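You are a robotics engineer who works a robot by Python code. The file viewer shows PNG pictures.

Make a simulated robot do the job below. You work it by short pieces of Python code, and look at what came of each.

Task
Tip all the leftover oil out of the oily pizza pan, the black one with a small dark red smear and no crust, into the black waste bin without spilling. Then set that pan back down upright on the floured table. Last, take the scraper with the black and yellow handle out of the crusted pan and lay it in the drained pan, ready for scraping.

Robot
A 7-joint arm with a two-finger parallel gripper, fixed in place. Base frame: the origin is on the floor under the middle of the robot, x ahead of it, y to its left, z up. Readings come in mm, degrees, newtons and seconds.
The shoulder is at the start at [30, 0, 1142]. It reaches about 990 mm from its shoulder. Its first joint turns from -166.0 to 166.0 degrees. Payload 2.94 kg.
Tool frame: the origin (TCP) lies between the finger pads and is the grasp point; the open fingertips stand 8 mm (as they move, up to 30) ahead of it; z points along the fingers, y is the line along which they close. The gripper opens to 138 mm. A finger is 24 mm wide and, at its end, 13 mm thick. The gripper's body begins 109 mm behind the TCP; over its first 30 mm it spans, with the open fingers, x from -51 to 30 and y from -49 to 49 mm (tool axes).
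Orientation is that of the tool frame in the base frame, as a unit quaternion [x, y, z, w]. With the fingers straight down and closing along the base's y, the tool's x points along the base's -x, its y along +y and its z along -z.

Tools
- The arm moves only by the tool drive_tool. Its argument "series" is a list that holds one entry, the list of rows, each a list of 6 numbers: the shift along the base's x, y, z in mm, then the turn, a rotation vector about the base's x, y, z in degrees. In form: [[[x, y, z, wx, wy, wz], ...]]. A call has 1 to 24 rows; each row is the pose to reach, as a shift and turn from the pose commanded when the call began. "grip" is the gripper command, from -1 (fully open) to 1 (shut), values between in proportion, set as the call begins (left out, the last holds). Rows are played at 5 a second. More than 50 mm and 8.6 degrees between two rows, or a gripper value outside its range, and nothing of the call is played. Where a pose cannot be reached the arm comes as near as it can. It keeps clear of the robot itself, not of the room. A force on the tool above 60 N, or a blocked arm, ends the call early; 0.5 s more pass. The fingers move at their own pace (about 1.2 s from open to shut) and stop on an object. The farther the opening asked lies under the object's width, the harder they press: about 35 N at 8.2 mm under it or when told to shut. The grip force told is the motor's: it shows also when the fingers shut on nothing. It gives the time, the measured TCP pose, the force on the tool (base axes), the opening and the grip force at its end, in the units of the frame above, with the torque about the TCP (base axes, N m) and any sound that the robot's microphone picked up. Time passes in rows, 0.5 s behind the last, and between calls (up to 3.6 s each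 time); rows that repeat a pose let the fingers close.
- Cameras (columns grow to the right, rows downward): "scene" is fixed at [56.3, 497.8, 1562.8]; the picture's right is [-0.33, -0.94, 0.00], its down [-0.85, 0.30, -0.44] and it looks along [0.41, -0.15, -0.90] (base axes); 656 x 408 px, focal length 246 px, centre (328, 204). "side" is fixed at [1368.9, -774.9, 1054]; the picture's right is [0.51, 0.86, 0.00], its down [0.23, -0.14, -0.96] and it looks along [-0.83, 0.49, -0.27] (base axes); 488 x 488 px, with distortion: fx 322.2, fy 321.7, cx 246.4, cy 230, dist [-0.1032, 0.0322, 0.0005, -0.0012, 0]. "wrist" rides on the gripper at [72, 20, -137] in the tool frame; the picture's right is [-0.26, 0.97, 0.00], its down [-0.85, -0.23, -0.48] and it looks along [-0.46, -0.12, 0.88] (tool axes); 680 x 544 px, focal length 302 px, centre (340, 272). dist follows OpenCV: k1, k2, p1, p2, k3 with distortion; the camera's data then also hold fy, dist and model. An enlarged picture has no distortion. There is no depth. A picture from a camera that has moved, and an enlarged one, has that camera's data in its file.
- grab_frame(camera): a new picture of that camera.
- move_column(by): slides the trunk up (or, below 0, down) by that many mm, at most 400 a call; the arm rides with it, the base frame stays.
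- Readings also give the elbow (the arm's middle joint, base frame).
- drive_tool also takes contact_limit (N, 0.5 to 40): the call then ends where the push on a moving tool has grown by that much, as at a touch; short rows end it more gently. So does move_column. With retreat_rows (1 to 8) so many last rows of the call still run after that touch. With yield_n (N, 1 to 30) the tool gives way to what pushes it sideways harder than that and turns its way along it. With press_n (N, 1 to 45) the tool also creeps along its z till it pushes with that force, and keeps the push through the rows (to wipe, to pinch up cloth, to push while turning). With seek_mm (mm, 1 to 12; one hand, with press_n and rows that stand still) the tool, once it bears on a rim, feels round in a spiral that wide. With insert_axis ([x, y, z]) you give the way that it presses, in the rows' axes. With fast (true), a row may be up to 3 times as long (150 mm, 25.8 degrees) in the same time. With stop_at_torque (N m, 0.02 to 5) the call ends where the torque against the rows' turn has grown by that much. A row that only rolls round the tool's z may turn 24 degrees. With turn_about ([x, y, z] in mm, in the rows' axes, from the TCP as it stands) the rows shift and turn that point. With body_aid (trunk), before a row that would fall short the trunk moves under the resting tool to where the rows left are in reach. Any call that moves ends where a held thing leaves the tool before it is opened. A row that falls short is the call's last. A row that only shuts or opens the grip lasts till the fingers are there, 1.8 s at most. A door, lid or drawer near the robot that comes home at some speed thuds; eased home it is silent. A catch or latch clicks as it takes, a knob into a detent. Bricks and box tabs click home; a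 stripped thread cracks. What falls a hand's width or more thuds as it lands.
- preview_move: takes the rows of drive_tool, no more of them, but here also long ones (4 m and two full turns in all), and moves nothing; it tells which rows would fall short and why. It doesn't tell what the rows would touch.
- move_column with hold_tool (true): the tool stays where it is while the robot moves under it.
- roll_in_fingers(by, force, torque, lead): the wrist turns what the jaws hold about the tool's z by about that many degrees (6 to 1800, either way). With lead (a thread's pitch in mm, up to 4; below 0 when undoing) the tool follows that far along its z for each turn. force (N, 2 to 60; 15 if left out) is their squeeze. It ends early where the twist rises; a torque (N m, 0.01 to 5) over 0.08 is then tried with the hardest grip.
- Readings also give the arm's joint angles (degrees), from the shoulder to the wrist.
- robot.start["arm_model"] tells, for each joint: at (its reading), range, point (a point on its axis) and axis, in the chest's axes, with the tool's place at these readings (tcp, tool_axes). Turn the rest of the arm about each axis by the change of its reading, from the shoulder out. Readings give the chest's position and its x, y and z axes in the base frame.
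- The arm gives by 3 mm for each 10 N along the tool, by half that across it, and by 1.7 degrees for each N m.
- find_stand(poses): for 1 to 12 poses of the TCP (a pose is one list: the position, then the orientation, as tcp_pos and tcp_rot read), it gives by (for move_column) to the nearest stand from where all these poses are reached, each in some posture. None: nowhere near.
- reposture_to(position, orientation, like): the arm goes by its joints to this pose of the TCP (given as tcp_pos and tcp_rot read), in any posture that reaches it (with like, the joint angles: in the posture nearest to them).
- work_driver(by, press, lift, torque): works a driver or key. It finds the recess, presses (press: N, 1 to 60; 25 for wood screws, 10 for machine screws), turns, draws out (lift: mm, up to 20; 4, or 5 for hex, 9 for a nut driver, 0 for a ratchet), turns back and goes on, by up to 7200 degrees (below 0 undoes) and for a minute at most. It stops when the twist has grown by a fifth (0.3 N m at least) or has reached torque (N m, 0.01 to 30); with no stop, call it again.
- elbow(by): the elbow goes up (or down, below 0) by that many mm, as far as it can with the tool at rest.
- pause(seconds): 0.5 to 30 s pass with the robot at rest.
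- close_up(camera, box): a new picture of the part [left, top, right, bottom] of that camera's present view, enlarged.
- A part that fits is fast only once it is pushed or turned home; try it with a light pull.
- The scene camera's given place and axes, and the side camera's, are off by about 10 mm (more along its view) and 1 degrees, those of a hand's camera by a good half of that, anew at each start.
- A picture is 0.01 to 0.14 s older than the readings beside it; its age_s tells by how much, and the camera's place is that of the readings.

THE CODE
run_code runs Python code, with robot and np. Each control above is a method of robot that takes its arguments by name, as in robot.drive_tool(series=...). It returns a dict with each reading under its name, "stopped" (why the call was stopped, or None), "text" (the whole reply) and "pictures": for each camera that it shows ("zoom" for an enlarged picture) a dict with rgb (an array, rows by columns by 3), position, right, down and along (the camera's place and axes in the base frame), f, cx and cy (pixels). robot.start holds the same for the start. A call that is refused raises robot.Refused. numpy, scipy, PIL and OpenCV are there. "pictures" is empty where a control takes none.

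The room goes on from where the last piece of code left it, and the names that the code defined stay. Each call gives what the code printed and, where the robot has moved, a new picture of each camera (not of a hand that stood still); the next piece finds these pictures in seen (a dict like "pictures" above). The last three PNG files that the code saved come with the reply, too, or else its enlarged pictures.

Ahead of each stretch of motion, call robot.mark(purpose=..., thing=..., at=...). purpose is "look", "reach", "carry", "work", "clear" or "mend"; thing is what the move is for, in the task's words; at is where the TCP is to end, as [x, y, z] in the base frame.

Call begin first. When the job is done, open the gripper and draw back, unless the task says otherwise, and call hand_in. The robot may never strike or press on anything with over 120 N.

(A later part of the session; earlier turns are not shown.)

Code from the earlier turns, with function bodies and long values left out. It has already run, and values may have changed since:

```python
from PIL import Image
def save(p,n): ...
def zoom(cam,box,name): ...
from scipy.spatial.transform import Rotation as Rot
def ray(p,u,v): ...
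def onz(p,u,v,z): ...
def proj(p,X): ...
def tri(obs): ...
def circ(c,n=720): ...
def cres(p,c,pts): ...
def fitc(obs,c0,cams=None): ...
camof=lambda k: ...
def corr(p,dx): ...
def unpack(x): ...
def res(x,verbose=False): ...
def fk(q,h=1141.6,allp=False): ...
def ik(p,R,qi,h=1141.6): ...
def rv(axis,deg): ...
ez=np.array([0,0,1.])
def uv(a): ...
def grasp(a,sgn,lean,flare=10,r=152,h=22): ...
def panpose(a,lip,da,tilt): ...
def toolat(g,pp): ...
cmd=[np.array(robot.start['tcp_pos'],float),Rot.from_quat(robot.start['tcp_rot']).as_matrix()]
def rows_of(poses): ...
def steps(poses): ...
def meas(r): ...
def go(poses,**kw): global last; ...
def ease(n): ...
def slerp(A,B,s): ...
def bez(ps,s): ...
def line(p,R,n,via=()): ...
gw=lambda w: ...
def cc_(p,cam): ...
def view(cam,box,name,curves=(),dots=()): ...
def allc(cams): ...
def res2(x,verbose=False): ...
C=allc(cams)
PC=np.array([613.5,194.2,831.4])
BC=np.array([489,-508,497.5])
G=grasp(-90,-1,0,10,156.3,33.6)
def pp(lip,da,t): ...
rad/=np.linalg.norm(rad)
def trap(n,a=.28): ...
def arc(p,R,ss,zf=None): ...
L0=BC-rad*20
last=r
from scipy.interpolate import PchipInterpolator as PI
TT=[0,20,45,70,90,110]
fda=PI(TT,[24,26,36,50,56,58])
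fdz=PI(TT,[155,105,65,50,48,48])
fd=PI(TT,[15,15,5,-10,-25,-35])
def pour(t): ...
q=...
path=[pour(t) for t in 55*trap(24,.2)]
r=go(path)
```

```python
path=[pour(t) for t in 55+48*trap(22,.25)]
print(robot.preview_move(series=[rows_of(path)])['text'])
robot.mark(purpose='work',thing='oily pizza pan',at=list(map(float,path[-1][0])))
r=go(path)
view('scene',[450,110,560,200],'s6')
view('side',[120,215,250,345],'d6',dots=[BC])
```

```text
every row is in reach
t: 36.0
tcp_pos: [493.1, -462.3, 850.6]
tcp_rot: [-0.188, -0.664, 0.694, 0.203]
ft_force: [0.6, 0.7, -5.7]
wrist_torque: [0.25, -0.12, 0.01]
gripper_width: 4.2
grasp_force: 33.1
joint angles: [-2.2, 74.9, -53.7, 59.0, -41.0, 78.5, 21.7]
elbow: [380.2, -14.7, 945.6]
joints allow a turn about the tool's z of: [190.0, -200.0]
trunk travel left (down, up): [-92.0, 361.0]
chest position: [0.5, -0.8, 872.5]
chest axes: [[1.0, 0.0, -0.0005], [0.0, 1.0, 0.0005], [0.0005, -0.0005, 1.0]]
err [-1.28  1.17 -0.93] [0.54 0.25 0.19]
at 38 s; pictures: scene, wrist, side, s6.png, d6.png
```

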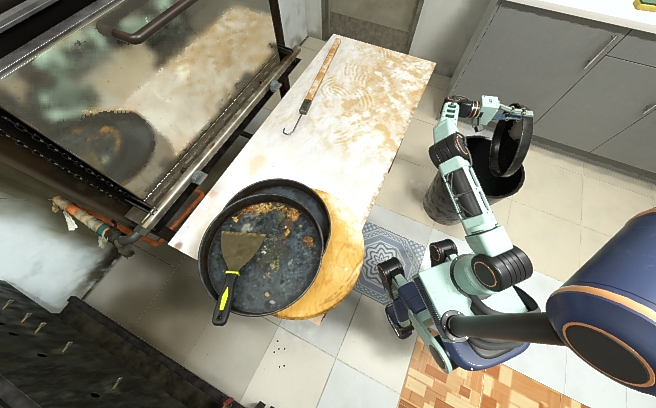

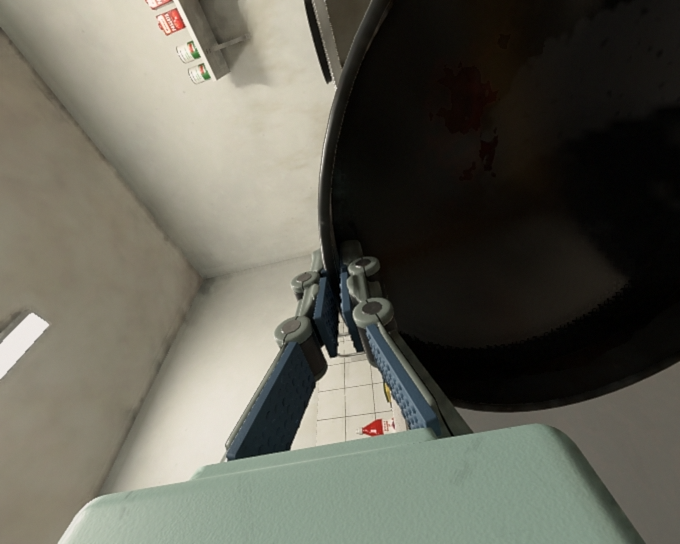

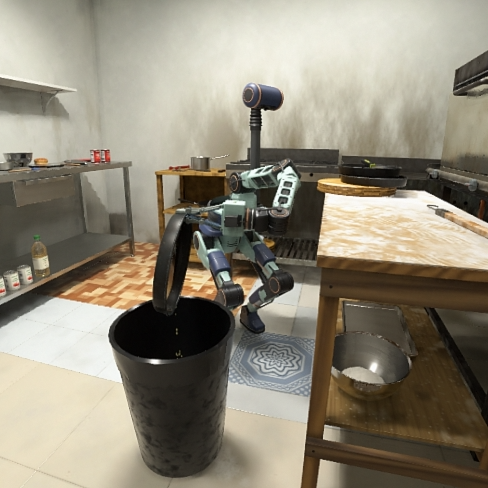

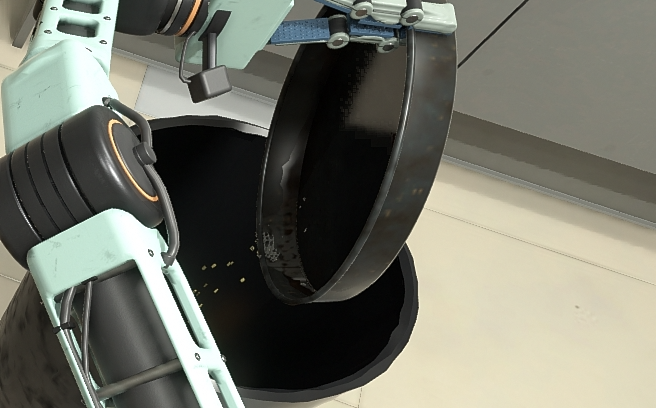

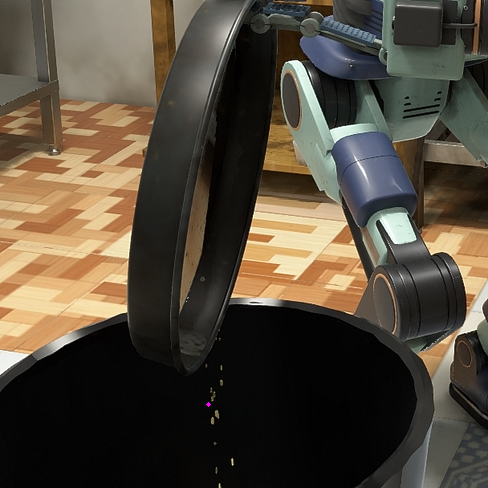

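```python
robot.mark(purpose='work',thing='oily pizza pan',at=list(map(float,cmd[0])))
r=robot.pause(seconds=5); last=r; print(r['text'])
view('scene',[470,140,530,185],'s6')
view('side',[140,280,215,355],'d6')
```

```text
t: 43.4
tcp_pos: [493.8, -462.8, 848.1]
tcp_rot: [-0.19, -0.661, 0.698, 0.2]
ft_force: [0.6, 0.2, -6.9]
mean force: [-0.04, -0.08, -6.11]
wrist_torque: [0.28, -0.15, 0.02]
gripper_width: 4.2
grasp_force: 32.9
joint angles: [-2.2, 75.3, -53.8, 58.8, -41.1, 78.6, 22.0]
elbow: [381.4, -11.5, 942.3]
trunk travel left (down, up): [-92.0, 361.0]
chest position: [0.5, -0.8, 872.5]
chest axes: [[1.0, 0.0, -0.0005], [0.0, 1.0, 0.0005], [0.0005, -0.0005, 1.0]]
at 43 s; pictures: scene, wrist, side, s6.png, d6.png
```

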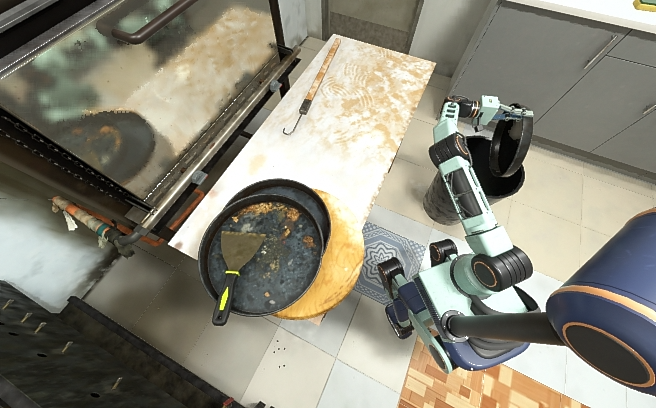

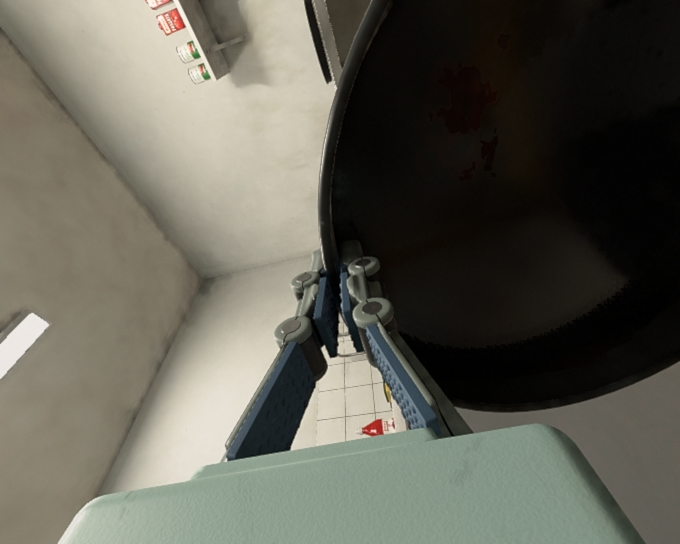

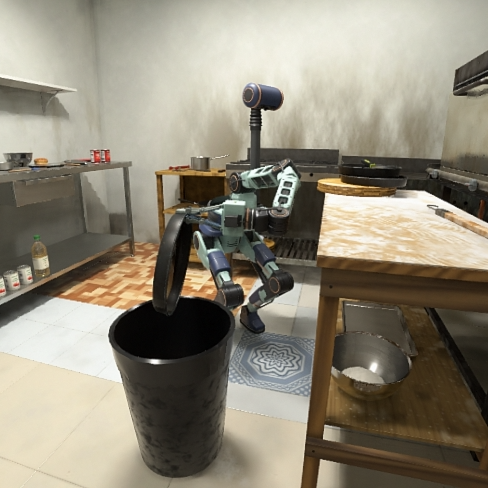

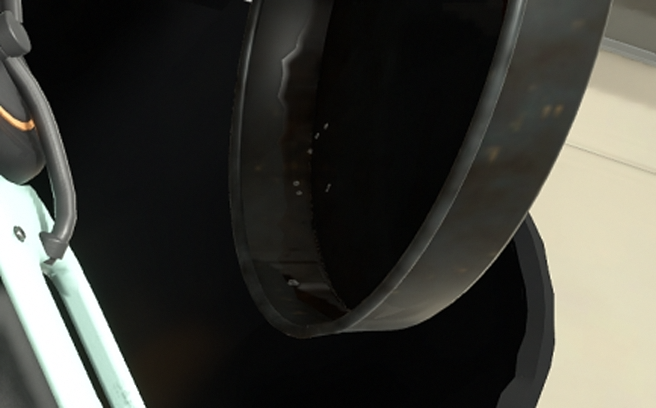

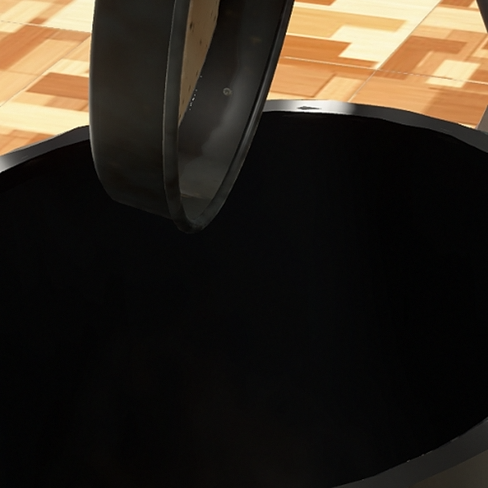

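```python
r=robot.pause(seconds=4); last=r; print(r['text'])
view('scene',[470,140,530,185],'s6')
view('side',[140,280,215,355],'d6')
```

```text
t: 47.4
tcp_pos: [493.8, -462.8, 848.1]
tcp_rot: [-0.19, -0.661, 0.698, 0.2]
ft_force: [0.5, 0.5, -6.0]
mean force: [0.03, -0.02, -6.0]
wrist_torque: [0.28, -0.19, -0.02]
gripper_width: 4.2
grasp_force: 33.5
joint angles: [-2.2, 75.3, -53.8, 58.8, -41.1, 78.6, 22.0]
elbow: [381.4, -11.5, 942.3]
trunk travel left (down, up): [-92.0, 361.0]
chest position: [0.5, -0.8, 872.5]
chest axes: [[1.0, 0.0, -0.0005], [0.0, 1.0, 0.0005], [0.0005, -0.0005, 1.0]]
at 47 s; pictures: scene, wrist, side, s6.png, d6.png
```

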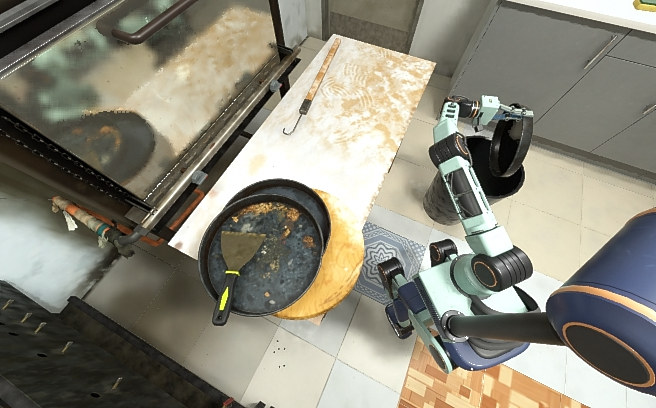

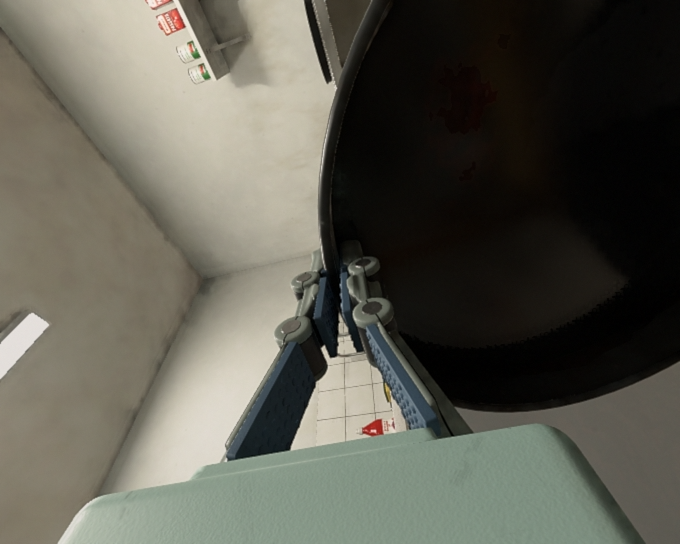

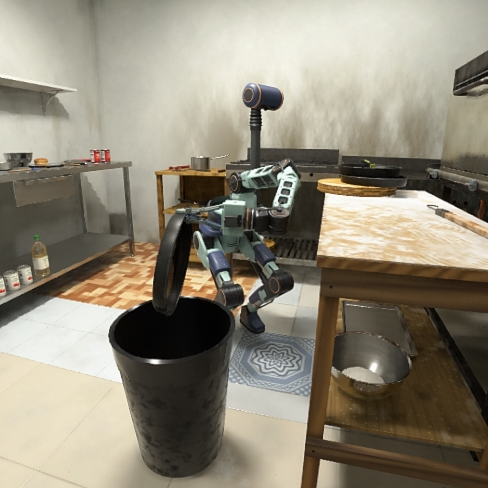

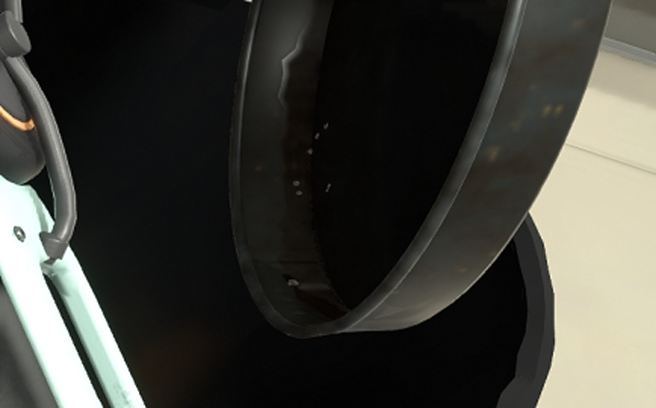

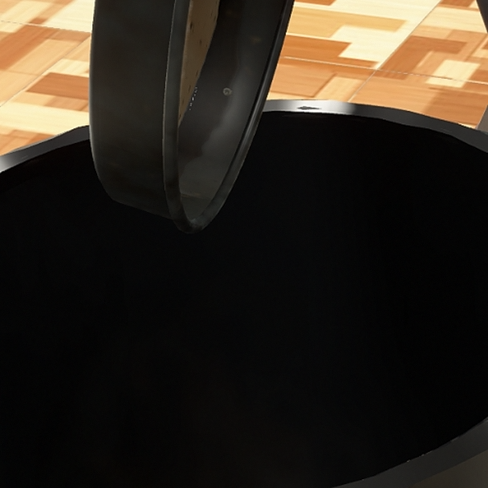

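```python
def back(s):
    t=103*(1-s); da=float(fda(103))*(1-s)+42*s
    return pp(BC-rad*(20+40*s)+uv(da)*(float(fd(103))*(1-s)+110*s)+[0,0,float(fdz(103))+(165-float(fdz(103)))*s*s],da,t)
path=[back(s) for s in trap(19,.25)]
print(steps(path).max(0),path[-1][0]); pv=robot.preview_move(series=[rows_of(path)])['text']; print(pv)
q=np.array(last['joint angles']); ed=[]
for p,R in path:
    q,e=ik(p,R,q,872.5); a=fk(q,872.5,True)[2]; ed.append((round((590-a[5][0]-a[5][1])/1.414),round(q[3])))
print(ed)
if pv.startswith('every row') and min(e[0] for e in ed)>120:
    robot.mark(purpose='carry',thing='oily pizza pan',at=list(map(float,path[-1][0]+[0,0,270])))
    r=go(path)
    if not r['stopped']:
        r=robot.move_column(by=270); last=r; print(r['text']); cmd[0]=cmd[0]+[0,0,270]; print(meas(r)[0]-cmd[0])
    view('scene',[480,50,640,160],'s6')
    view('side',[90,140,250,240],'d6')
```

```text
[26.38  6.69] [ 297.69 -599.52  659.1 ]
every row is in reach
[(134, 59), (146, 59), (166, 60), (194, 60), (227, 60), (264, 60), (303, 59), (344, 58), (386, 57), (428, 56), (470, 54), (510, 53), (549, 51), (585, 50), (618, 50), (645, 49), (664, 49), (674, 49), (678, 49)]
t: 51.7
tcp_pos: [298.5, -599.9, 657.9]
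tcp_rot: [0.405, 0.911, 0.074, 0.033]
ft_force: [0.2, -0.1, -5.9]
wrist_torque: [-0.64, 0.77, -0.01]
gripper_width: 4.8
grasp_force: 33.4
joint angles: [65.7, 61.1, -9.4, 49.6, 17.5, 74.0, -28.0]
elbow: [158.8, -304.9, 1017.0]
joints allow a turn about the tool's z of: [210.0, -160.0]
trunk travel left (down, up): [-92.0, 361.0]
chest position: [0.4, -0.8, 872.5]
chest axes: [[1.0, -0.0001, -0.0005], [0.0001, 1.0, 0.0004], [0.0005, -0.0004, 1.0]]
err [ 0.81 -0.38 -1.2 ] [-0.48  0.52  0.06]
t: 55.8
tcp_pos: [297.6, -600.6, 927.3]
tcp_rot: [0.405, 0.91, 0.076, 0.036]
ft_force: [-0.3, 0.9, -6.1]
wrist_torque: [-0.62, 0.74, 0.02]
gripper_width: 4.8
grasp_force: 33.8
joint angles: [65.3, 61.3, -10.7, 49.7, 19.2, 74.0, -28.9]
elbow: [160.9, -306.1, 1286.8]
trunk travel left (down, up): [-362.0, 91.0]
chest position: [0.4, -0.6, 1142.8]
chest axes: [[1.0, 0.0, -0.0005], [0.0, 1.0, 0.0005], [0.0005, -0.0005, 1.0]]
[-0.09 -1.08 -1.8 ]
at 57 s; pictures: scene, wrist, side, s6.png, d6.png
```

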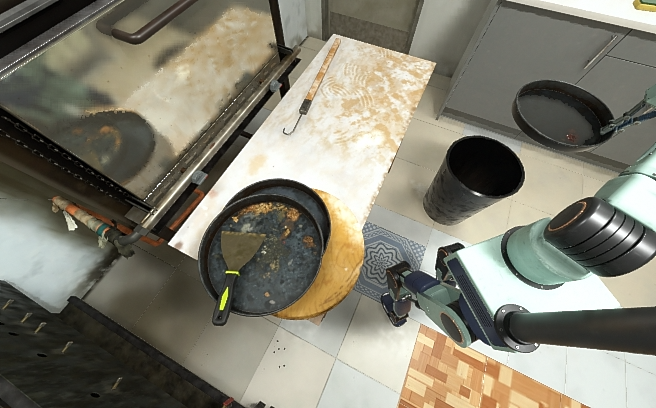

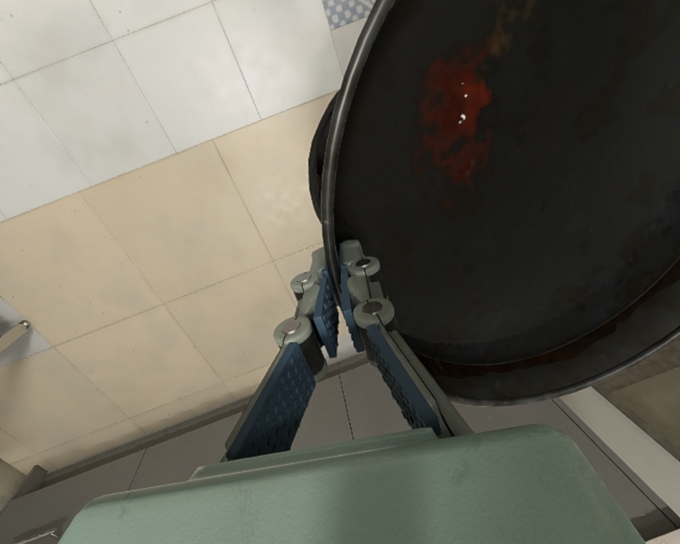

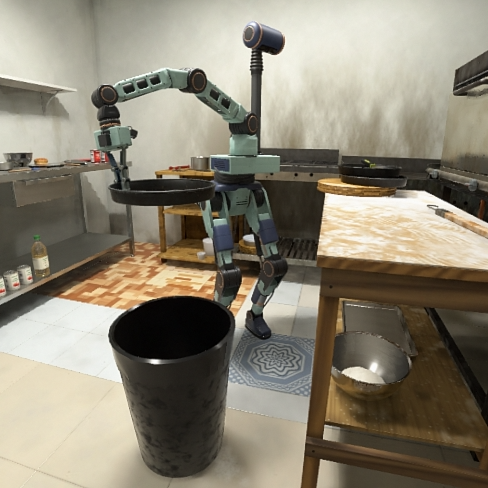

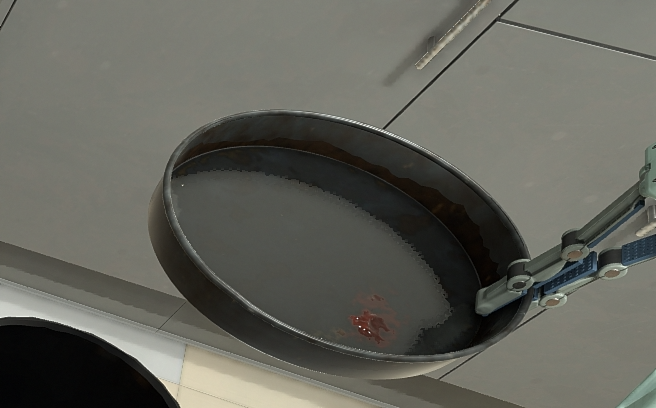

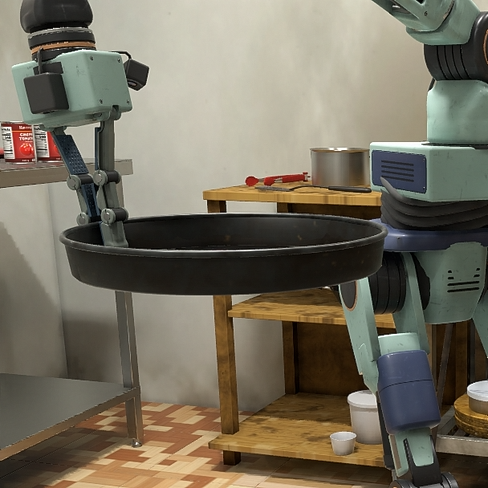

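```python
put=G[0]+[4,6,0]
z0=cmd[0][2]; z1=put[2]+16
path=arc(put+[0,0,16],G[1],trap(22),zf=lambda s:z0+(z1-z0)*s**6)
print(steps(path).max(0)); pv=robot.preview_move(series=[rows_of(path)])['text']; print(pv)
if pv.startswith('every row'):
    robot.mark(purpose='carry',thing='oily pizza pan',at=list(map(float,put)))
    r=go(path)
    if not r['stopped']:
        r=go(line(put+[0,0,-1.5],G[1],6),contact_limit=5)
    view('side',[315,160,425,230],'d2')
    view('scene',[300,90,425,185],'s2')
```

```text
[44.87  2.74]
every row is in reach
t: 62.0
tcp_pos: [618.7, 43.6, 881.5]
tcp_rot: [0.001, 0.996, 0.087, 0.002]
ft_force: [0.6, 0.6, -6.5]
wrist_torque: [-0.92, 0.05, 0.01]
gripper_width: 4.8
grasp_force: 33.6
joint angles: [1.6, 49.8, 1.9, 80.4, 11.2, 50.3, -7.5]
elbow: [328.9, -9.0, 1348.5]
joints allow a turn about the tool's z of: [210.0, -200.0]
trunk travel left (down, up): [-362.0, 91.0]
chest position: [0.3, 1.1, 1141.9]
chest axes: [[1.0, 0.0, -0.0007], [0.0, 1.0, -0.0002], [0.0007, 0.0002, 1.0]]
err [ 1.2 -0.3  0.5] [-0.02 -0.22 -0.13]
t: 64.2
tcp_pos: [617.7, 44.3, 865.0]
tcp_rot: [0.001, 0.996, 0.088, 0.002]
ft_force: [0.6, 1.5, -3.5]
wrist_torque: [-0.91, 0.07, -0.01]
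gripper_width: 4.8
grasp_force: 34.0
joint angles: [1.6, 51.3, 1.8, 80.4, 11.6, 48.7, -8.1]
elbow: [334.1, -5.5, 1340.6]
joints allow a turn about the tool's z of: [210.0, -200.0]
trunk travel left (down, up): [-362.0, 91.0]
chest position: [0.1, 1.1, 1141.6]
chest axes: [[1.0, 0.0, -0.0004], [0.0, 1.0, -0.0002], [0.0004, 0.0002, 1.0]]
err [0.2 0.4 1.5] [ 0.1  -0.22 -0.13]
at 64 s; pictures: scene, wrist, side, d2.png, s2.png
```

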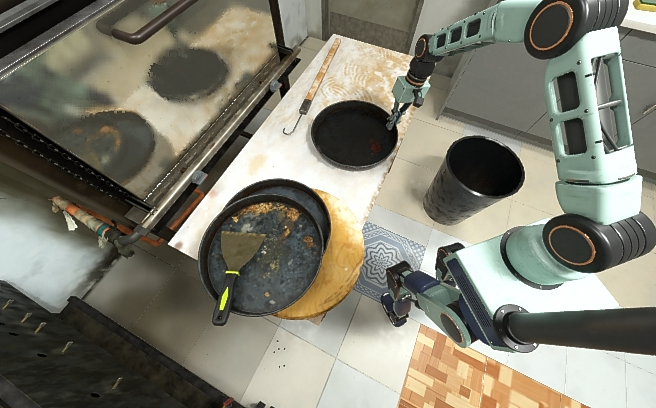

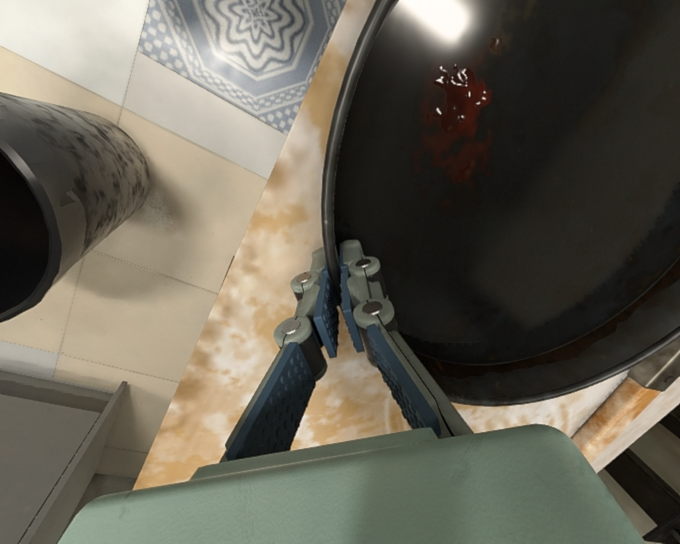

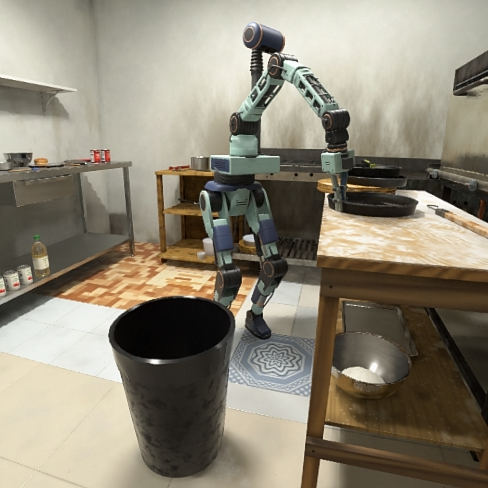

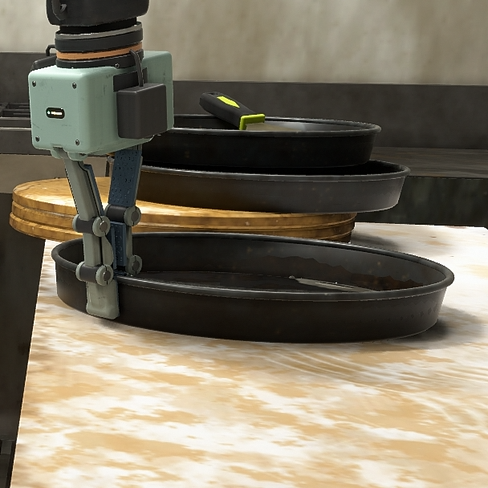

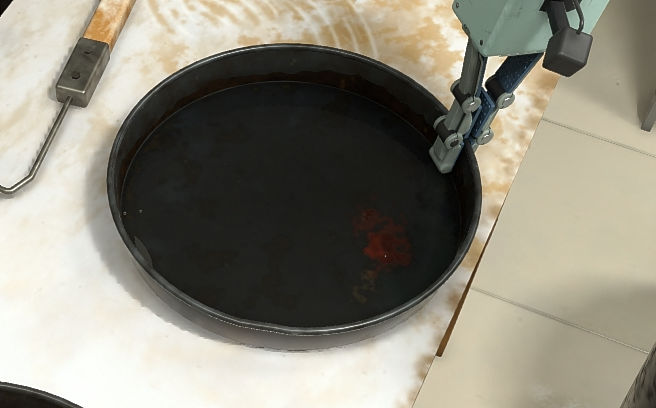

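```python
def bright(cam,box,name,g=.55):
    q=view(cam,box,name); im=(255*(np.asarray(q['rgb'])/255.)**g).astype(np.uint8); Image.fromarray(im).save(name+'.png'); return q
bright('side',[372,190,412,215],'d7')
bright('scene',[305,130,345,165],'s7')
bright('scene',[305,95,405,175],'s8')
```

```text
at 64 s; pictures: d7.png, s7.png, s8.png
```

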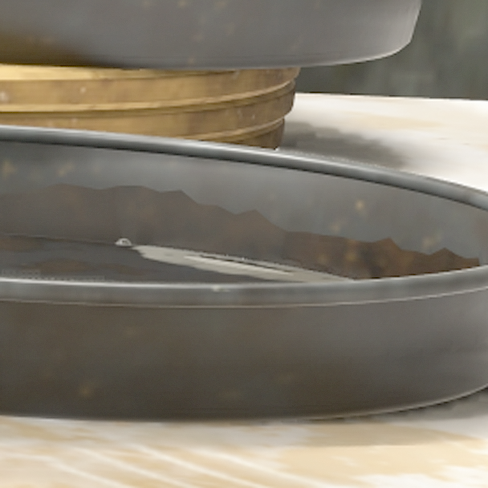

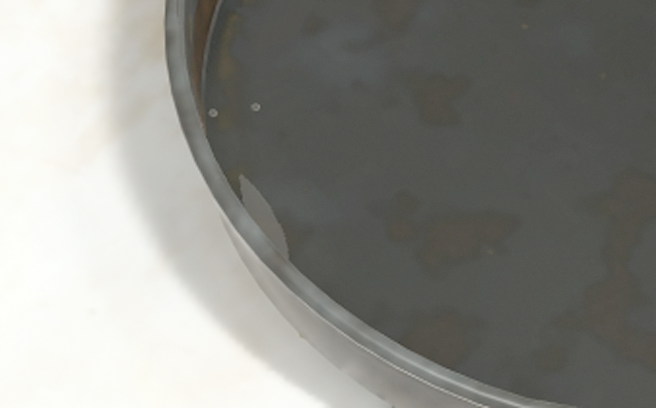

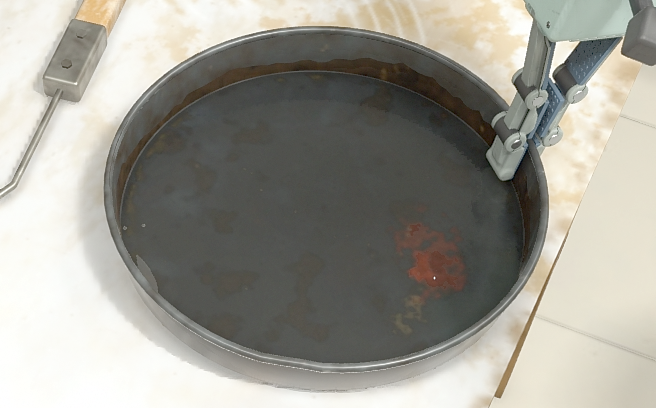

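```python
pc=np.array([622,200,834.])
def pol(X): d=X-pc; return (round(np.hypot(*d[:2])),round(np.degrees(np.arctan2(d[1],d[0]))))
print('scene',[pol(onz(C['s7'],u,v,834)) for u,v in[(243,175),(241,200),(268,203),(285,235),(288,258),(213,113),(256,107)]])
print('side',[pol(onz(C['d7'],u,v,834)) for u,v in[(123,244),(135,247),(143,257),(200,252),(200,267),(280,264),(270,279),(350,278)]])
bright('side',[378,200,406,212],'d8',.7)
bright('scene',[312,143,332,160],'s9',.5)
bright('wrist',[560,0,680,160],'w9',.5)
```

```text
scene [(139, 84), (142, 88), (134, 90), (133, 96), (137, 100), (145, 74), (131, 73)]
side [(158, 112), (155, 110), (137, 107), (162, 103), (134, 98), (164, 94), (136, 88), (164, 84)]
at 64 s; pictures: d8.png, s9.png, w9.png
```

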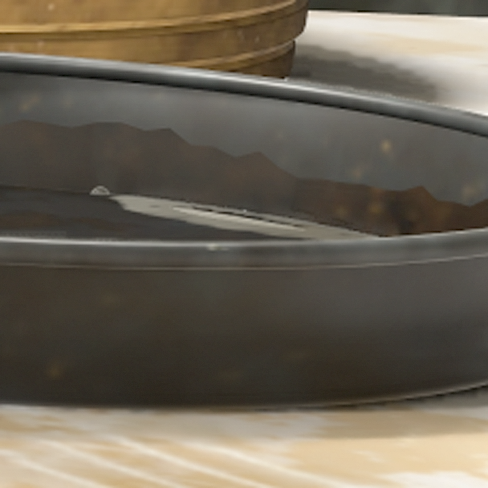

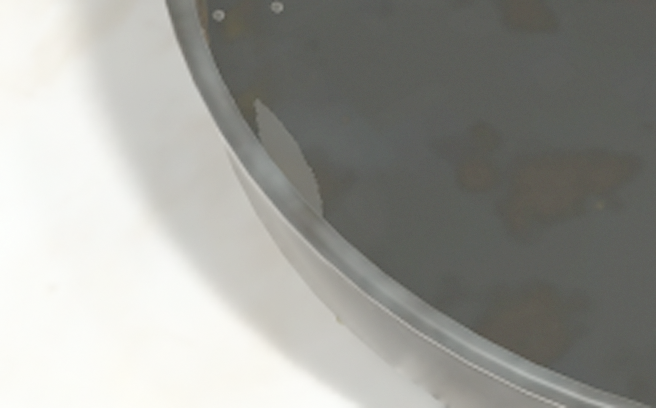

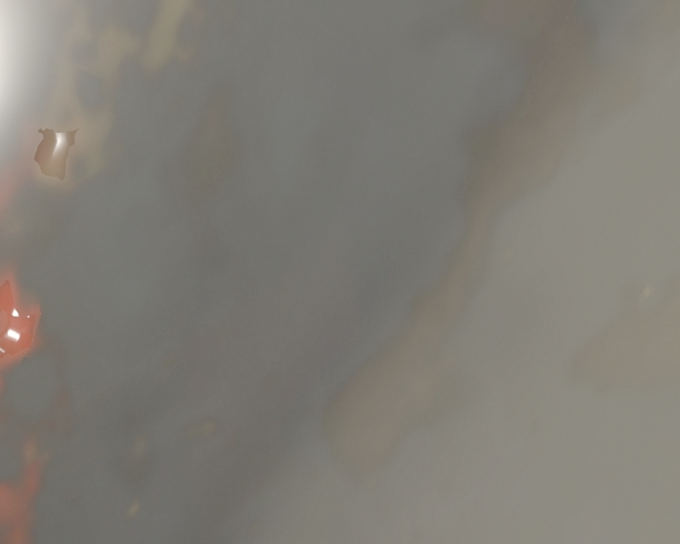

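```python
qs=cc_(robot.close_up(camera='scene',box=[470,140,530,185])['pictures']['zoom'],'scene')
qd=cc_(robot.close_up(camera='side',box=[140,280,215,355])['pictures']['zoom'],'side')
pt,Rt=np.array([493.8,-462.8,848.1]),Rot.from_quat([-0.19,-0.661,0.698,0.2]).as_matrix()
pn,Rn=meas(last)
def topan(q,u,v):
    o,d=ray(q,u,v); M=Rn@Rt.T; o=pn+M@(o-pt); d=M@d
    inside=False
    for s in np.arange(700,1700,.25):
        X=o+d*s; rr_=np.hypot(*(X-pc)[:2]); h=X[2]-834
        ins=(0<h<36) and rr_<149+h*.18
        if inside and not ins: return pol(X),round(h,1)
        inside=ins
print([topan(qs,u,v) for u,v in[(326,126),(317,135),(310,151),(296,183),(298,192),(328,187),(293,283),(253,218)]])
print([topan(qd,u,v) for u,v in[(227,92),(190,108),(195,90),(200,76),(208,25)]])
bright('scene',[305,95,405,175],'s8',.8)
```

```text
[((152, 71), np.float64(17.6)), ((153, 73), np.float64(21.5)), ((154, 77), np.float64(24.4)), ((155, 84), np.float64(30.8)), ((154, 86), np.float64(30.1)), ((152, 85), np.float64(16.5)), None, None]
[None, ((154, 110), np.float64(24.8)), ((153, 114), np.float64(23.7)), ((153, 118), np.float64(23.4)), ((152, 129), np.float64(18.1))]
at 64 s; pictures: s8.png
```

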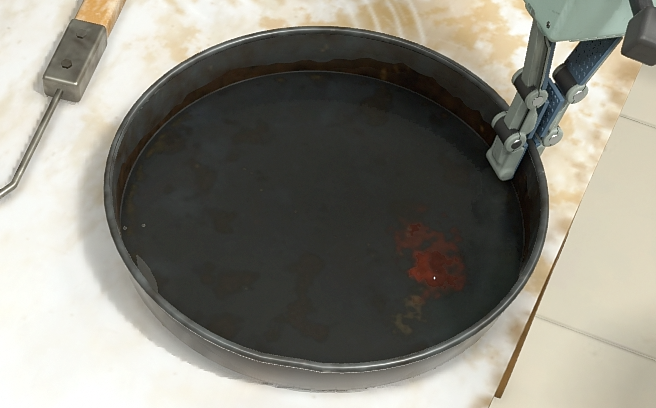

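```python
T2=[0,35,70,100,138]
g_da=PI(T2,[212,212,205,196,188]); g_x=PI(T2,[350,405,460,500,535]); g_y=PI(T2,[-476,-478,-482,-488,-492]); g_z=PI(T2,[645,600,570,560,560])
def pour2(t): return pp([float(g_x(t)),float(g_y(t)),float(g_z(t))],float(g_da(t)),t)
DZ=280
top2=(pour2(0)[0]+[0,0,DZ],pour2(0)[1])
def swing(s,a,b):
    # a: on the table, b: beside the bin
    return (a[0]+(b[0]-a[0])*s*[1,1,0] if False else np.r_[a[0][:2]+(b[0][:2]-a[0][:2])*s,b[0][2]], slerp(a[1],b[1],s))
a=(cmd[0].copy(),cmd[1].copy())
ss=np.r_[0,0,trap(22,.25)]; zs=np.r_[ease(6),np.ones(18)]
path=[(np.r_[swing(s,a,top2)[0][:2],a[0][2]+(top2[0][2]-a[0][2])*z],swing(s,a,top2)[1]) for s,z in zip(ss,zs)]
print(top2[0],steps(path).max(0)); print(robot.preview_move(series=[rows_of(path)])['text'])
q=np.array(last['joint angles'])
for i,(p,R) in enumerate(path):
    q,e=ik(p,R,q)
    if i%3==2: print(i,p,'centre',p+R@G[1].T@(PC-G[0]),q,round(e,1))
h=1141.6-DZ
for t in list(range(0,138,10))+[138]:
    p,R=pour2(t); q,e=ik(p,R,q,h); a_=fk(q,h,True)[2]; print(t,p,q,round(e,1),'elb',a_[3],'wr',a_[5],'edge',round((590-a_[5][0]-a_[5][1])/1.414))
```

```text
[ 615.69 -309.98  921.6 ] [19.63  6.77]
every row is in reach
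2 [617.49  41.11 892.55] centre [614.86 197.38 858.95] [ 1.6  48.89  1.73 79.81 11.06 52.08 -8.29] 0.0
5 [617.29   3.58 921.6 ] centre [579.75 155.3  888.  ] [  6.31  48.13   3.87  75.91   7.75  59.3  -21.7 ] 0.0
8 [617.   -54.52 921.6 ] centre [529.76  75.17 888.  ] [ 12.39  51.5    6.72  69.57   2.4   65.84 -42.93] 0.0
11 [ 616.7  -113.41  921.6 ] centre [489.88 -22.05 888.  ] [ 17.25  55.2    9.01  62.56  -3.46  71.76 -64.37] 0.0
14 [ 616.4 -172.3  921.6] centre [ 465.76 -130.62  888.  ] [ 21.23  58.83  10.87  55.63  -9.42  76.31 -86.21] 0.0
17 [ 616.1  -231.19  921.6 ] centre [ 460.35 -244.38  888.  ] [  24.77   62.18   12.5    49.18  -15.16   79.06 -108.63] 0.0
20 [ 615.81 -286.17  921.6 ] centre [ 472.8  -349.23  888.  ] [  28.01   65.08   13.97   43.56  -20.01   80.03 -130.15] 0.0
23 [ 615.69 -309.98  921.6 ] centre [ 483.14 -392.8   888.  ] [  29.44   66.35   14.65   41.1   -21.88   80.09 -139.67] 0.0
0 [ 615.69 -309.98  641.6 ] [  29.44   66.35   14.65   41.1   -21.88   80.09 -139.67] 0.0 elb [ 333.   -162.02  975.74] wr [ 655.8  -284.95  909.46] edge 155
10 [ 627.87 -312.57  681.58] [  34.83   60.67   19.11   45.91  -17.14   75.47 -142.77] 0.0 elb [ 307.03 -180.03 1009.8 ] wr [ 627.93 -312.58  953.58] edge 194
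20 [ 632.08 -320.32  721.2 ] [  41.55   55.92   24.03   50.49  -11.65   71.25 -147.1 ] 0.0 elb [ 275.53 -199.89 1037.44] wr [ 592.09 -345.35  989.07] edge 243
30 [ 628.68 -332.95  759.06] [  49.46   52.5    29.46   54.49   -5.41   67.86 -152.68] 0.0 elb [ 240.25 -220.82 1057.14] wr [ 549.84 -382.25 1014.67] edge 299
40 [ 618.86 -350.93  793.63] [  58.12   50.83   35.21   57.44    1.32   65.67 -159.08] 0.0 elb [ 203.51 -242.53 1067.32] wr [ 503.27 -422.52 1029.21] edge 360
50 [ 605.48 -377.01  822.71] [  66.79   51.11   40.72   59.24    8.09   64.04 -165.03] 0.0 elb [ 167.39 -264.63 1067.47] wr [ 454.31 -464.78 1031.1 ] edge 425
60 [ 586.37 -406.63  845.9 ] [  75.61   52.55   46.19   61.64   14.74   62.11 -171.  ] 0.0 elb [ 128.55 -285.58 1061.76] wr [ 401.78 -503.23 1020.77] edge 489
70 [ 560.01 -435.36  863.24] [  87.81   59.23   61.48   64.93   10.4    58.92 -172.  ] 0.0 elb [  72.19 -317.27 1031.76] wr [ 346.55 -534.93  999.28] edge 550
80 [ 527.82 -462.12  873.25] [  98.17   69.16   75.84   68.82    3.62   55.69 -172.  ] 0.0 elb [  14.61 -341.67  981.88] wr [ 291.11 -558.5   966.32] edge 606
90 [ 491.17 -485.05  874.84] [ 106.27   81.2    87.59   73.3    -3.66   52.76 -172.  ] 0.0 elb [ -36.91 -352.28  915.33] wr [ 237.76 -571.86  922.11] edge 654
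100 [ 450.92 -502.07  869.13] [ 112.12   95.     97.64   77.14  -11.57   51.94 -172.  ] 0.0 elb [ -73.78 -346.36  834.79] wr [ 189.47 -577.07  869.17] edge 691
110 [ 409.56 -513.77  855.57] [ 115.42  110.14  107.45   79.31  -19.98   54.3  -172.  ] 0.0 elb [ -87.13 -323.47  747.35] wr [ 149.19 -576.72  808.38] edge 720
120 [ 369.67 -520.82  833.03] [ 118.74  118.    111.06   80.21  -21.09   57.06 -172.  ] 24.3 elb [ -97.63 -300.12  703.5 ] wr [ 112.88 -574.57  767.27] edge 744
130 [ 332.89 -523.88  802.19] [ 123.43  118.    107.53   79.47  -14.81   59.73 -172.  ] 74.6 elb [-120.6  -288.28  701.74] wr [  74.58 -577.55  745.71] edge 773
138 [ 306.69 -524.09  772.17] [ 125.71  118.    104.85   76.25   -9.5    64.3  -172.  ] 116.0 elb [-131.08 -281.76  700.39] wr [  46.19 -584.85  720.79] edge 798
at 64 s; pictures: scene, wrist, side
```

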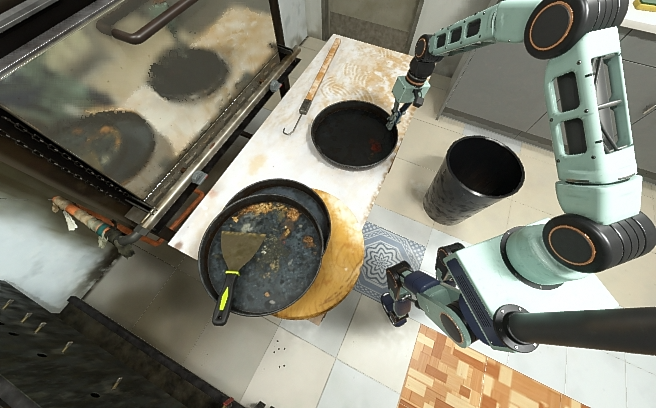

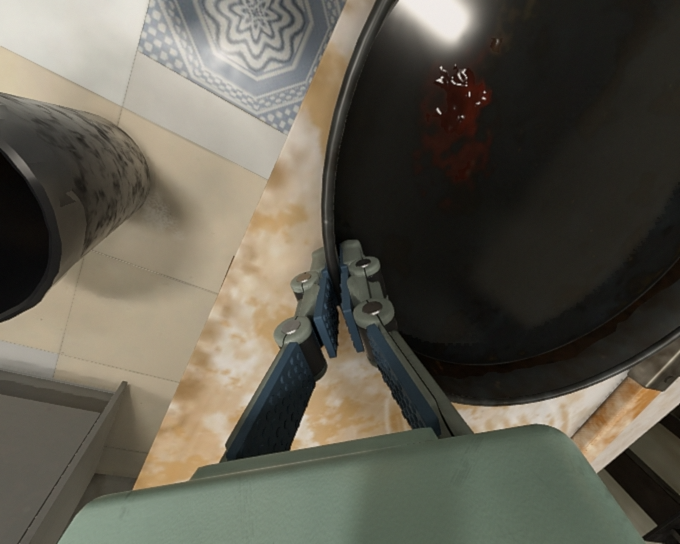

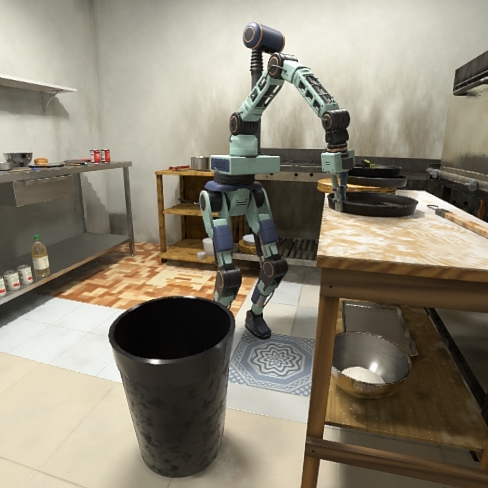

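```python
def tabdist(X):
    e=(585-X[0]-X[1])/1.414; dz=max(0,X[2]-832); return np.hypot(max(e,0),dz)
def mk(daE,zE,offE,tE=135):
    TT=[0,20,45,70,100,tE]
    a=PI(TT,[42,42,48,60,(60+daE)/2,daE]); z=PI(TT,[165,130,100,zE,zE,zE]); o=PI(TT,[110,85,40,0,-40,offE]); rr_=PI(TT,[60,55,45,30,15,0])
    return lambda t: pp(BC-rad*float(rr_(t))+uv(float(a(t)))*float(o(t))+[0,0,float(z(t))],float(a(t)),t)
for daE,zE,offE in[(80,80,-75),(95,80,-75),(110,80,-75)]:
  for h in (872,):
    f=mk(daE,zE,offE); q=np.array([65.7,61.1,-9.4,49.6,17.5,74.0,-28.0]); print(daE,zE,offE,h)
    for t in range(0,136,5):
        p,R=f(t); q,e=ik(p,R,q,h); a_=fk(q,h,True)[2]
        dm=min(tabdist(a_[3]+(a_[5]-a_[3])*s) for s in np.linspace(0,1,11))
        if t%15==0: print('  ',t,p,q.round(),round(e,1),'elb',a_[3].round(),'wr',a_[5].round(),'clear',round(dm))
```

```text
80 80 -75 872
   0 [ 297.69 -599.52  659.1 ] [ 66.  61.  -9.  49.  18.  74. -28.] 0.0 elb [ 160. -306. 1015.] wr [ 263. -631.  927.] clear 549
   15 [ 294.03 -607.57  712.93] [ 57.  55. -16.  54.   9.  71. -21.] 0.0 elb [ 191. -269. 1054.] wr [ 312. -592.  984.] clear 518
   30 [ 305.31 -610.52  767.79] [ 47.  52. -24.  55.  -1.  71. -15.] 0.0 elb [ 225. -231. 1071.] wr [ 373. -547. 1023.] clear 481
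   45 [ 335.75 -611.31  816.63] [ 37.  52. -30.  54. -11.  70. -10.] 0.0 elb [ 260. -195. 1072.] wr [ 440. -495. 1039.] clear 439
   60 [ 382.26 -599.62  851.86] [ 25.  52. -37.  58. -22.  66.  -4.] 0.0 elb [ 294. -148. 1070.] wr [ 501. -429. 1027.] clear 391
   75 [ 427.54 -568.54  879.24] [ 12.  54. -45.  66. -34.  60.   5.] 0.0 elb [ 324.  -86. 1065.] wr [ 544. -351.  994.] clear 322
   90 [ 463.55 -522.04  890.8 ] [ -2.  59. -53.  74. -44.  58.  18.] 0.0 elb [ 350.  -20. 1040.] wr [ 569. -276.  938.] clear 232
   105 [ 490.67 -468.07  881.  ] [-12.  69. -59.  81. -51.  59.  32.] 0.0 elb [370.  43. 986.] wr [ 577. -211.  857.] clear 157
   120 [ 507.35 -413.95  850.53] [-19.  82. -62.  83. -55.  64.  45.] 0.0 elb [379.  89. 907.] wr [ 570. -166.  758.] clear 101
   135 [ 514.03 -366.06  801.44] [-22.  97. -62.  80. -55.  74.  54.] 0.0 elb [371. 103. 814.] wr [ 553. -147.  645.] clear 78
95 80 -75 872
   0 [ 297.69 -599.52  659.1 ] [ 66.  61.  -9.  49.  18.  74. -28.] 0.0 elb [ 160. -306. 1015.] wr [ 263. -631.  927.] clear 549
   15 [ 294.03 -607.57  712.93] [ 57.  55. -16.  54.   9.  71. -21.] 0.0 elb [ 191. -269. 1054.] wr [ 312. -592.  984.] clear 518
   30 [ 305.31 -610.52  767.79] [ 47.  52. -24.  55.  -1.  71. -15.] 0.0 elb [ 225. -231. 1071.] wr [ 373. -547. 1023.] clear 481
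   45 [ 335.75 -611.31  816.63] [ 37.  52. -30.  54. -11.  70. -10.] 0.0 elb [ 260. -195. 1072.] wr [ 440. -495. 1039.] clear 439
   60 [ 381.3  -598.94  851.86] [ 25.  52. -37.  57. -22.  66.  -4.] 0.0 elb [ 295. -148. 1070.] wr [ 502. -429. 1027.] clear 391
   75 [ 428.74 -569.17  879.24] [ 11.  53. -45.  67. -34.  59.   5.] 0.0 elb [ 323.  -85. 1067.] wr [ 542. -350.  994.] clear 322
   90 [ 466.   -522.96  890.8 ] [ -4.  57. -55.  80. -47.  51.  21.] 0.0 elb [ 345.   -6. 1050.] wr [ 550. -269.  938.] clear 240
   105 [ 485.97 -466.89  881.  ] [-19.  69. -65.  93. -58.  45.  42.] 0.0 elb [363.  78. 990.] wr [ 532. -200.  857.] clear 168
   120 [ 488.34 -411.24  850.53] [-28.  85. -68. 101. -64.  47.  63.] 0.0 elb [362. 141. 889.] wr [ 498. -156.  758.] clear 81
   135 [ 476.44 -364.42  801.44] [-33. 103. -66. 101. -61.  57.  78.] 0.0 elb [340. 161. 779.] wr [ 457. -142.  645.] clear 60
110 80 -75 872
   0 [ 297.69 -599.52  659.1 ] [ 66.  61.  -9.  49.  18.  74. -28.] 0.0 elb [ 160. -306. 1015.] wr [ 263. -631.  927.] clear 549
   15 [ 294.03 -607.57  712.93] [ 57.  55. -16.  54.   9.  71. -21.] 0.0 elb [ 191. -269. 1054.] wr [ 312. -592.  984.] clear 518
   30 [ 305.31 -610.52  767.79] [ 47.  52. -24.  55.  -1.  71. -15.] 0.0 elb [ 225. -231. 1071.] wr [ 373. -547. 1023.] clear 481
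   45 [ 335.75 -611.31  816.63] [ 37.  52. -30.  54. -11.  70. -10.] 0.0 elb [ 260. -195. 1072.] wr [ 440. -495. 1039.] clear 439
   60 [ 380.72 -598.53  851.86] [ 25.  53. -37.  57. -22.  67.  -4.] 0.0 elb [ 295. -148. 1069.] wr [ 502. -429. 1027.] clear 390
   75 [ 429.7  -569.65  879.24] [ 11.  53. -45.  67. -34.  59.   5.] 0.0 elb [ 322.  -83. 1069.] wr [ 540. -349.  994.] clear 323
   90 [ 468.46 -523.66  890.8 ] [ -7.  56. -57.  85. -50.  44.  23.] 0.0 elb [ 341.    7. 1057.] wr [ 531. -263.  938.] clear 248
   105 [ 481.14 -466.42  881.  ] [-25.  73. -73. 103. -66.  30.  55.] 0.0 elb [360. 114. 967.] wr [ 487. -196.  857.] clear 154
   120 [ 469.18 -412.52  850.53] [-35. 100. -79. 115. -77.  26.  91.] 0.0 elb [337. 177. 802.] wr [ 426. -161.  758.] clear 50
   135 [ 439.7  -372.56  801.44] [-40. 118. -69. 116. -71.  41. 109.] 0.0 elb [288. 177. 692.] wr [ 363. -163.  645.] clear 85
at 64 s; pictures: none, as the robot has not moved
```

```python
lip0=PC+(cmd[0]-G[0])+[0,157,37]
K=np.array([[0,*lip0,90,0],[.09,612,335,918,89,0],[.45,565,-50,925,70,8],[.78,505,-375,870,58,38],[1,470,-487,800,60,68],
            [1.3,468,-532,775,69,100],[1.6,476,-570,775,78,136]])
FK_=PI(K[:,0],K[:,1:])
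def p3(s): k=FK_(s); return pp(k[:3],k[3],k[4])
def panclear(s):
    k=FK_(s); c,Rp=panpose(-90,k[:3],k[3],k[4]); return min(tabdist(c+Rp@(uv(a)*r_+ez*h_)) for a in range(0,360,15) for r_,h_ in((150,0),(160,38)))
q=np.array(last['joint angles'])
for i,s in enumerate(np.linspace(0,1.6,33)):
    p,R=p3(s); q,e=ik(p,R,q); a_=fk(q,1141.6,True)[2]
    dm=min(tabdist(a_[3]+(a_[5]-a_[3])*s_) for s_ in np.linspace(0,1,11))
    if i%2==0: print(round(s,2),round(FK_(s)[4]),p.round(),q.round(),round(e,1),'wr',a_[5].round(),'arm clear',round(dm),'pan clear',round(panclear(s)))
def retime(f,s0,s1,n,a=.22):
    S=np.linspace(s0,s1,300); Ps=[f(s) for s in S]
    d=np.r_[0,np.cumsum([np.hypot(np.linalg.norm(b[0]-a_[0])/50,np.degrees(Rot.from_matrix(b[1]@a_[1].T).magnitude())/8.6) for a_,b in zip(Ps,Ps[1:])])]
    return [f(s) for s in np.interp(trap(n,a)*d[-1],d,S)]
pa=retime(p3,0,1,24); print(steps(pa).max(0))
print(robot.preview_move(series=[rows_of([p3(s) for s in np.linspace(.07,1.6,24)])])['text'])
```

```text
0.0 0 [618.  44. 864.] [ 1. 52.  2. 80. 12. 49. -8.] 0.0 wr [ 617.   -3. 1131.] arm clear 299 pan clear 0
0.1 0 [605.  18. 915.] [ 4. 45.  1. 83. 12. 53. -9.] 0.0 wr [ 604.  -29. 1183.] arm clear 351 pan clear 49
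0.2 1 [573. -58. 924.] [ 10.  40.  -0.  90.  12.  51. -13.] 0.0 wr [ 569. -101. 1192.] arm clear 370 pan clear 53
0.3 3 [ 527. -173.  938.] [ 20.  37.  -4.  94.  12.  51. -19.] 0.0 wr [ 520. -205. 1208.] arm clear 422 pan clear 55
0.4 6 [ 479. -291.  956.] [ 29.  36.  -8.  91.  11.  54. -24.] 0.0 wr [ 473. -308. 1227.] arm clear 494 pan clear 57
0.5 10 [ 440. -388.  976.] [ 35.  38. -12.  84.   9.  58. -27.] 0.0 wr [ 441. -387. 1248.] arm clear 561 pan clear 110
0.6 18 [ 403. -477. 1006.] [ 38.  41. -18.  75.   4.  61. -26.] 0.0 wr [ 421. -442. 1275.] arm clear 616 pan clear 189
0.7 29 [ 378. -548. 1037.] [ 38.  45. -23.  66.  -1.  64. -22.] 0.0 wr [ 423. -472. 1295.] arm clear 644 pan clear 265
0.8 40 [ 374. -593. 1065.] [ 35.  49. -29.  59.  -8.  64. -18.] 0.0 wr [ 446. -476. 1300.] arm clear 632 pan clear 327
0.9 54 [ 385. -607. 1081.] [ 27.  53. -36.  60. -16.  60.  -9.] 0.0 wr [ 483. -445. 1276.] arm clear 589 pan clear 381
1.0 68 [ 410. -591. 1089.] [ 16.  57. -44.  64. -25.  57.   2.] 0.0 wr [ 525. -392. 1233.] arm clear 513 pan clear 411
1.1 79 [ 440. -561. 1095.] [  7.  62. -51.  68. -31.  57.  11.] 0.0 wr [ 558. -336. 1191.] arm clear 442 pan clear 413
1.2 89 [ 465. -526. 1092.] [ -2.  68. -56.  72. -36.  56.  20.] 0.0 wr [ 576. -282. 1142.] arm clear 372 pan clear 401
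1.3 100 [ 486. -484. 1084.] [ -9.  76. -60.  76. -40.  57.  29.] 0.0 wr [ 584. -230. 1084.] arm clear 301 pan clear 381
1.4 112 [ 504. -439. 1068.] [-15.  85. -63.  77. -43.  62.  37.] 0.0 wr [ 586. -186. 1013.] arm clear 223 pan clear 354
1.5 124 [ 516. -394. 1038.] [-19.  96. -63.  74. -44.  69.  44.] 0.0 wr [ 581. -153.  929.] arm clear 148 pan clear 320
1.6 136 [ 522. -352.  995.] [-19. 108. -64.  66. -44.  81.  48.] 0.0 wr [ 568. -137.  835.] arm clear 109 pan clear 282
[47.65  7.97]
every row is in reach
at 64 s; pictures: scene, wrist, side
```

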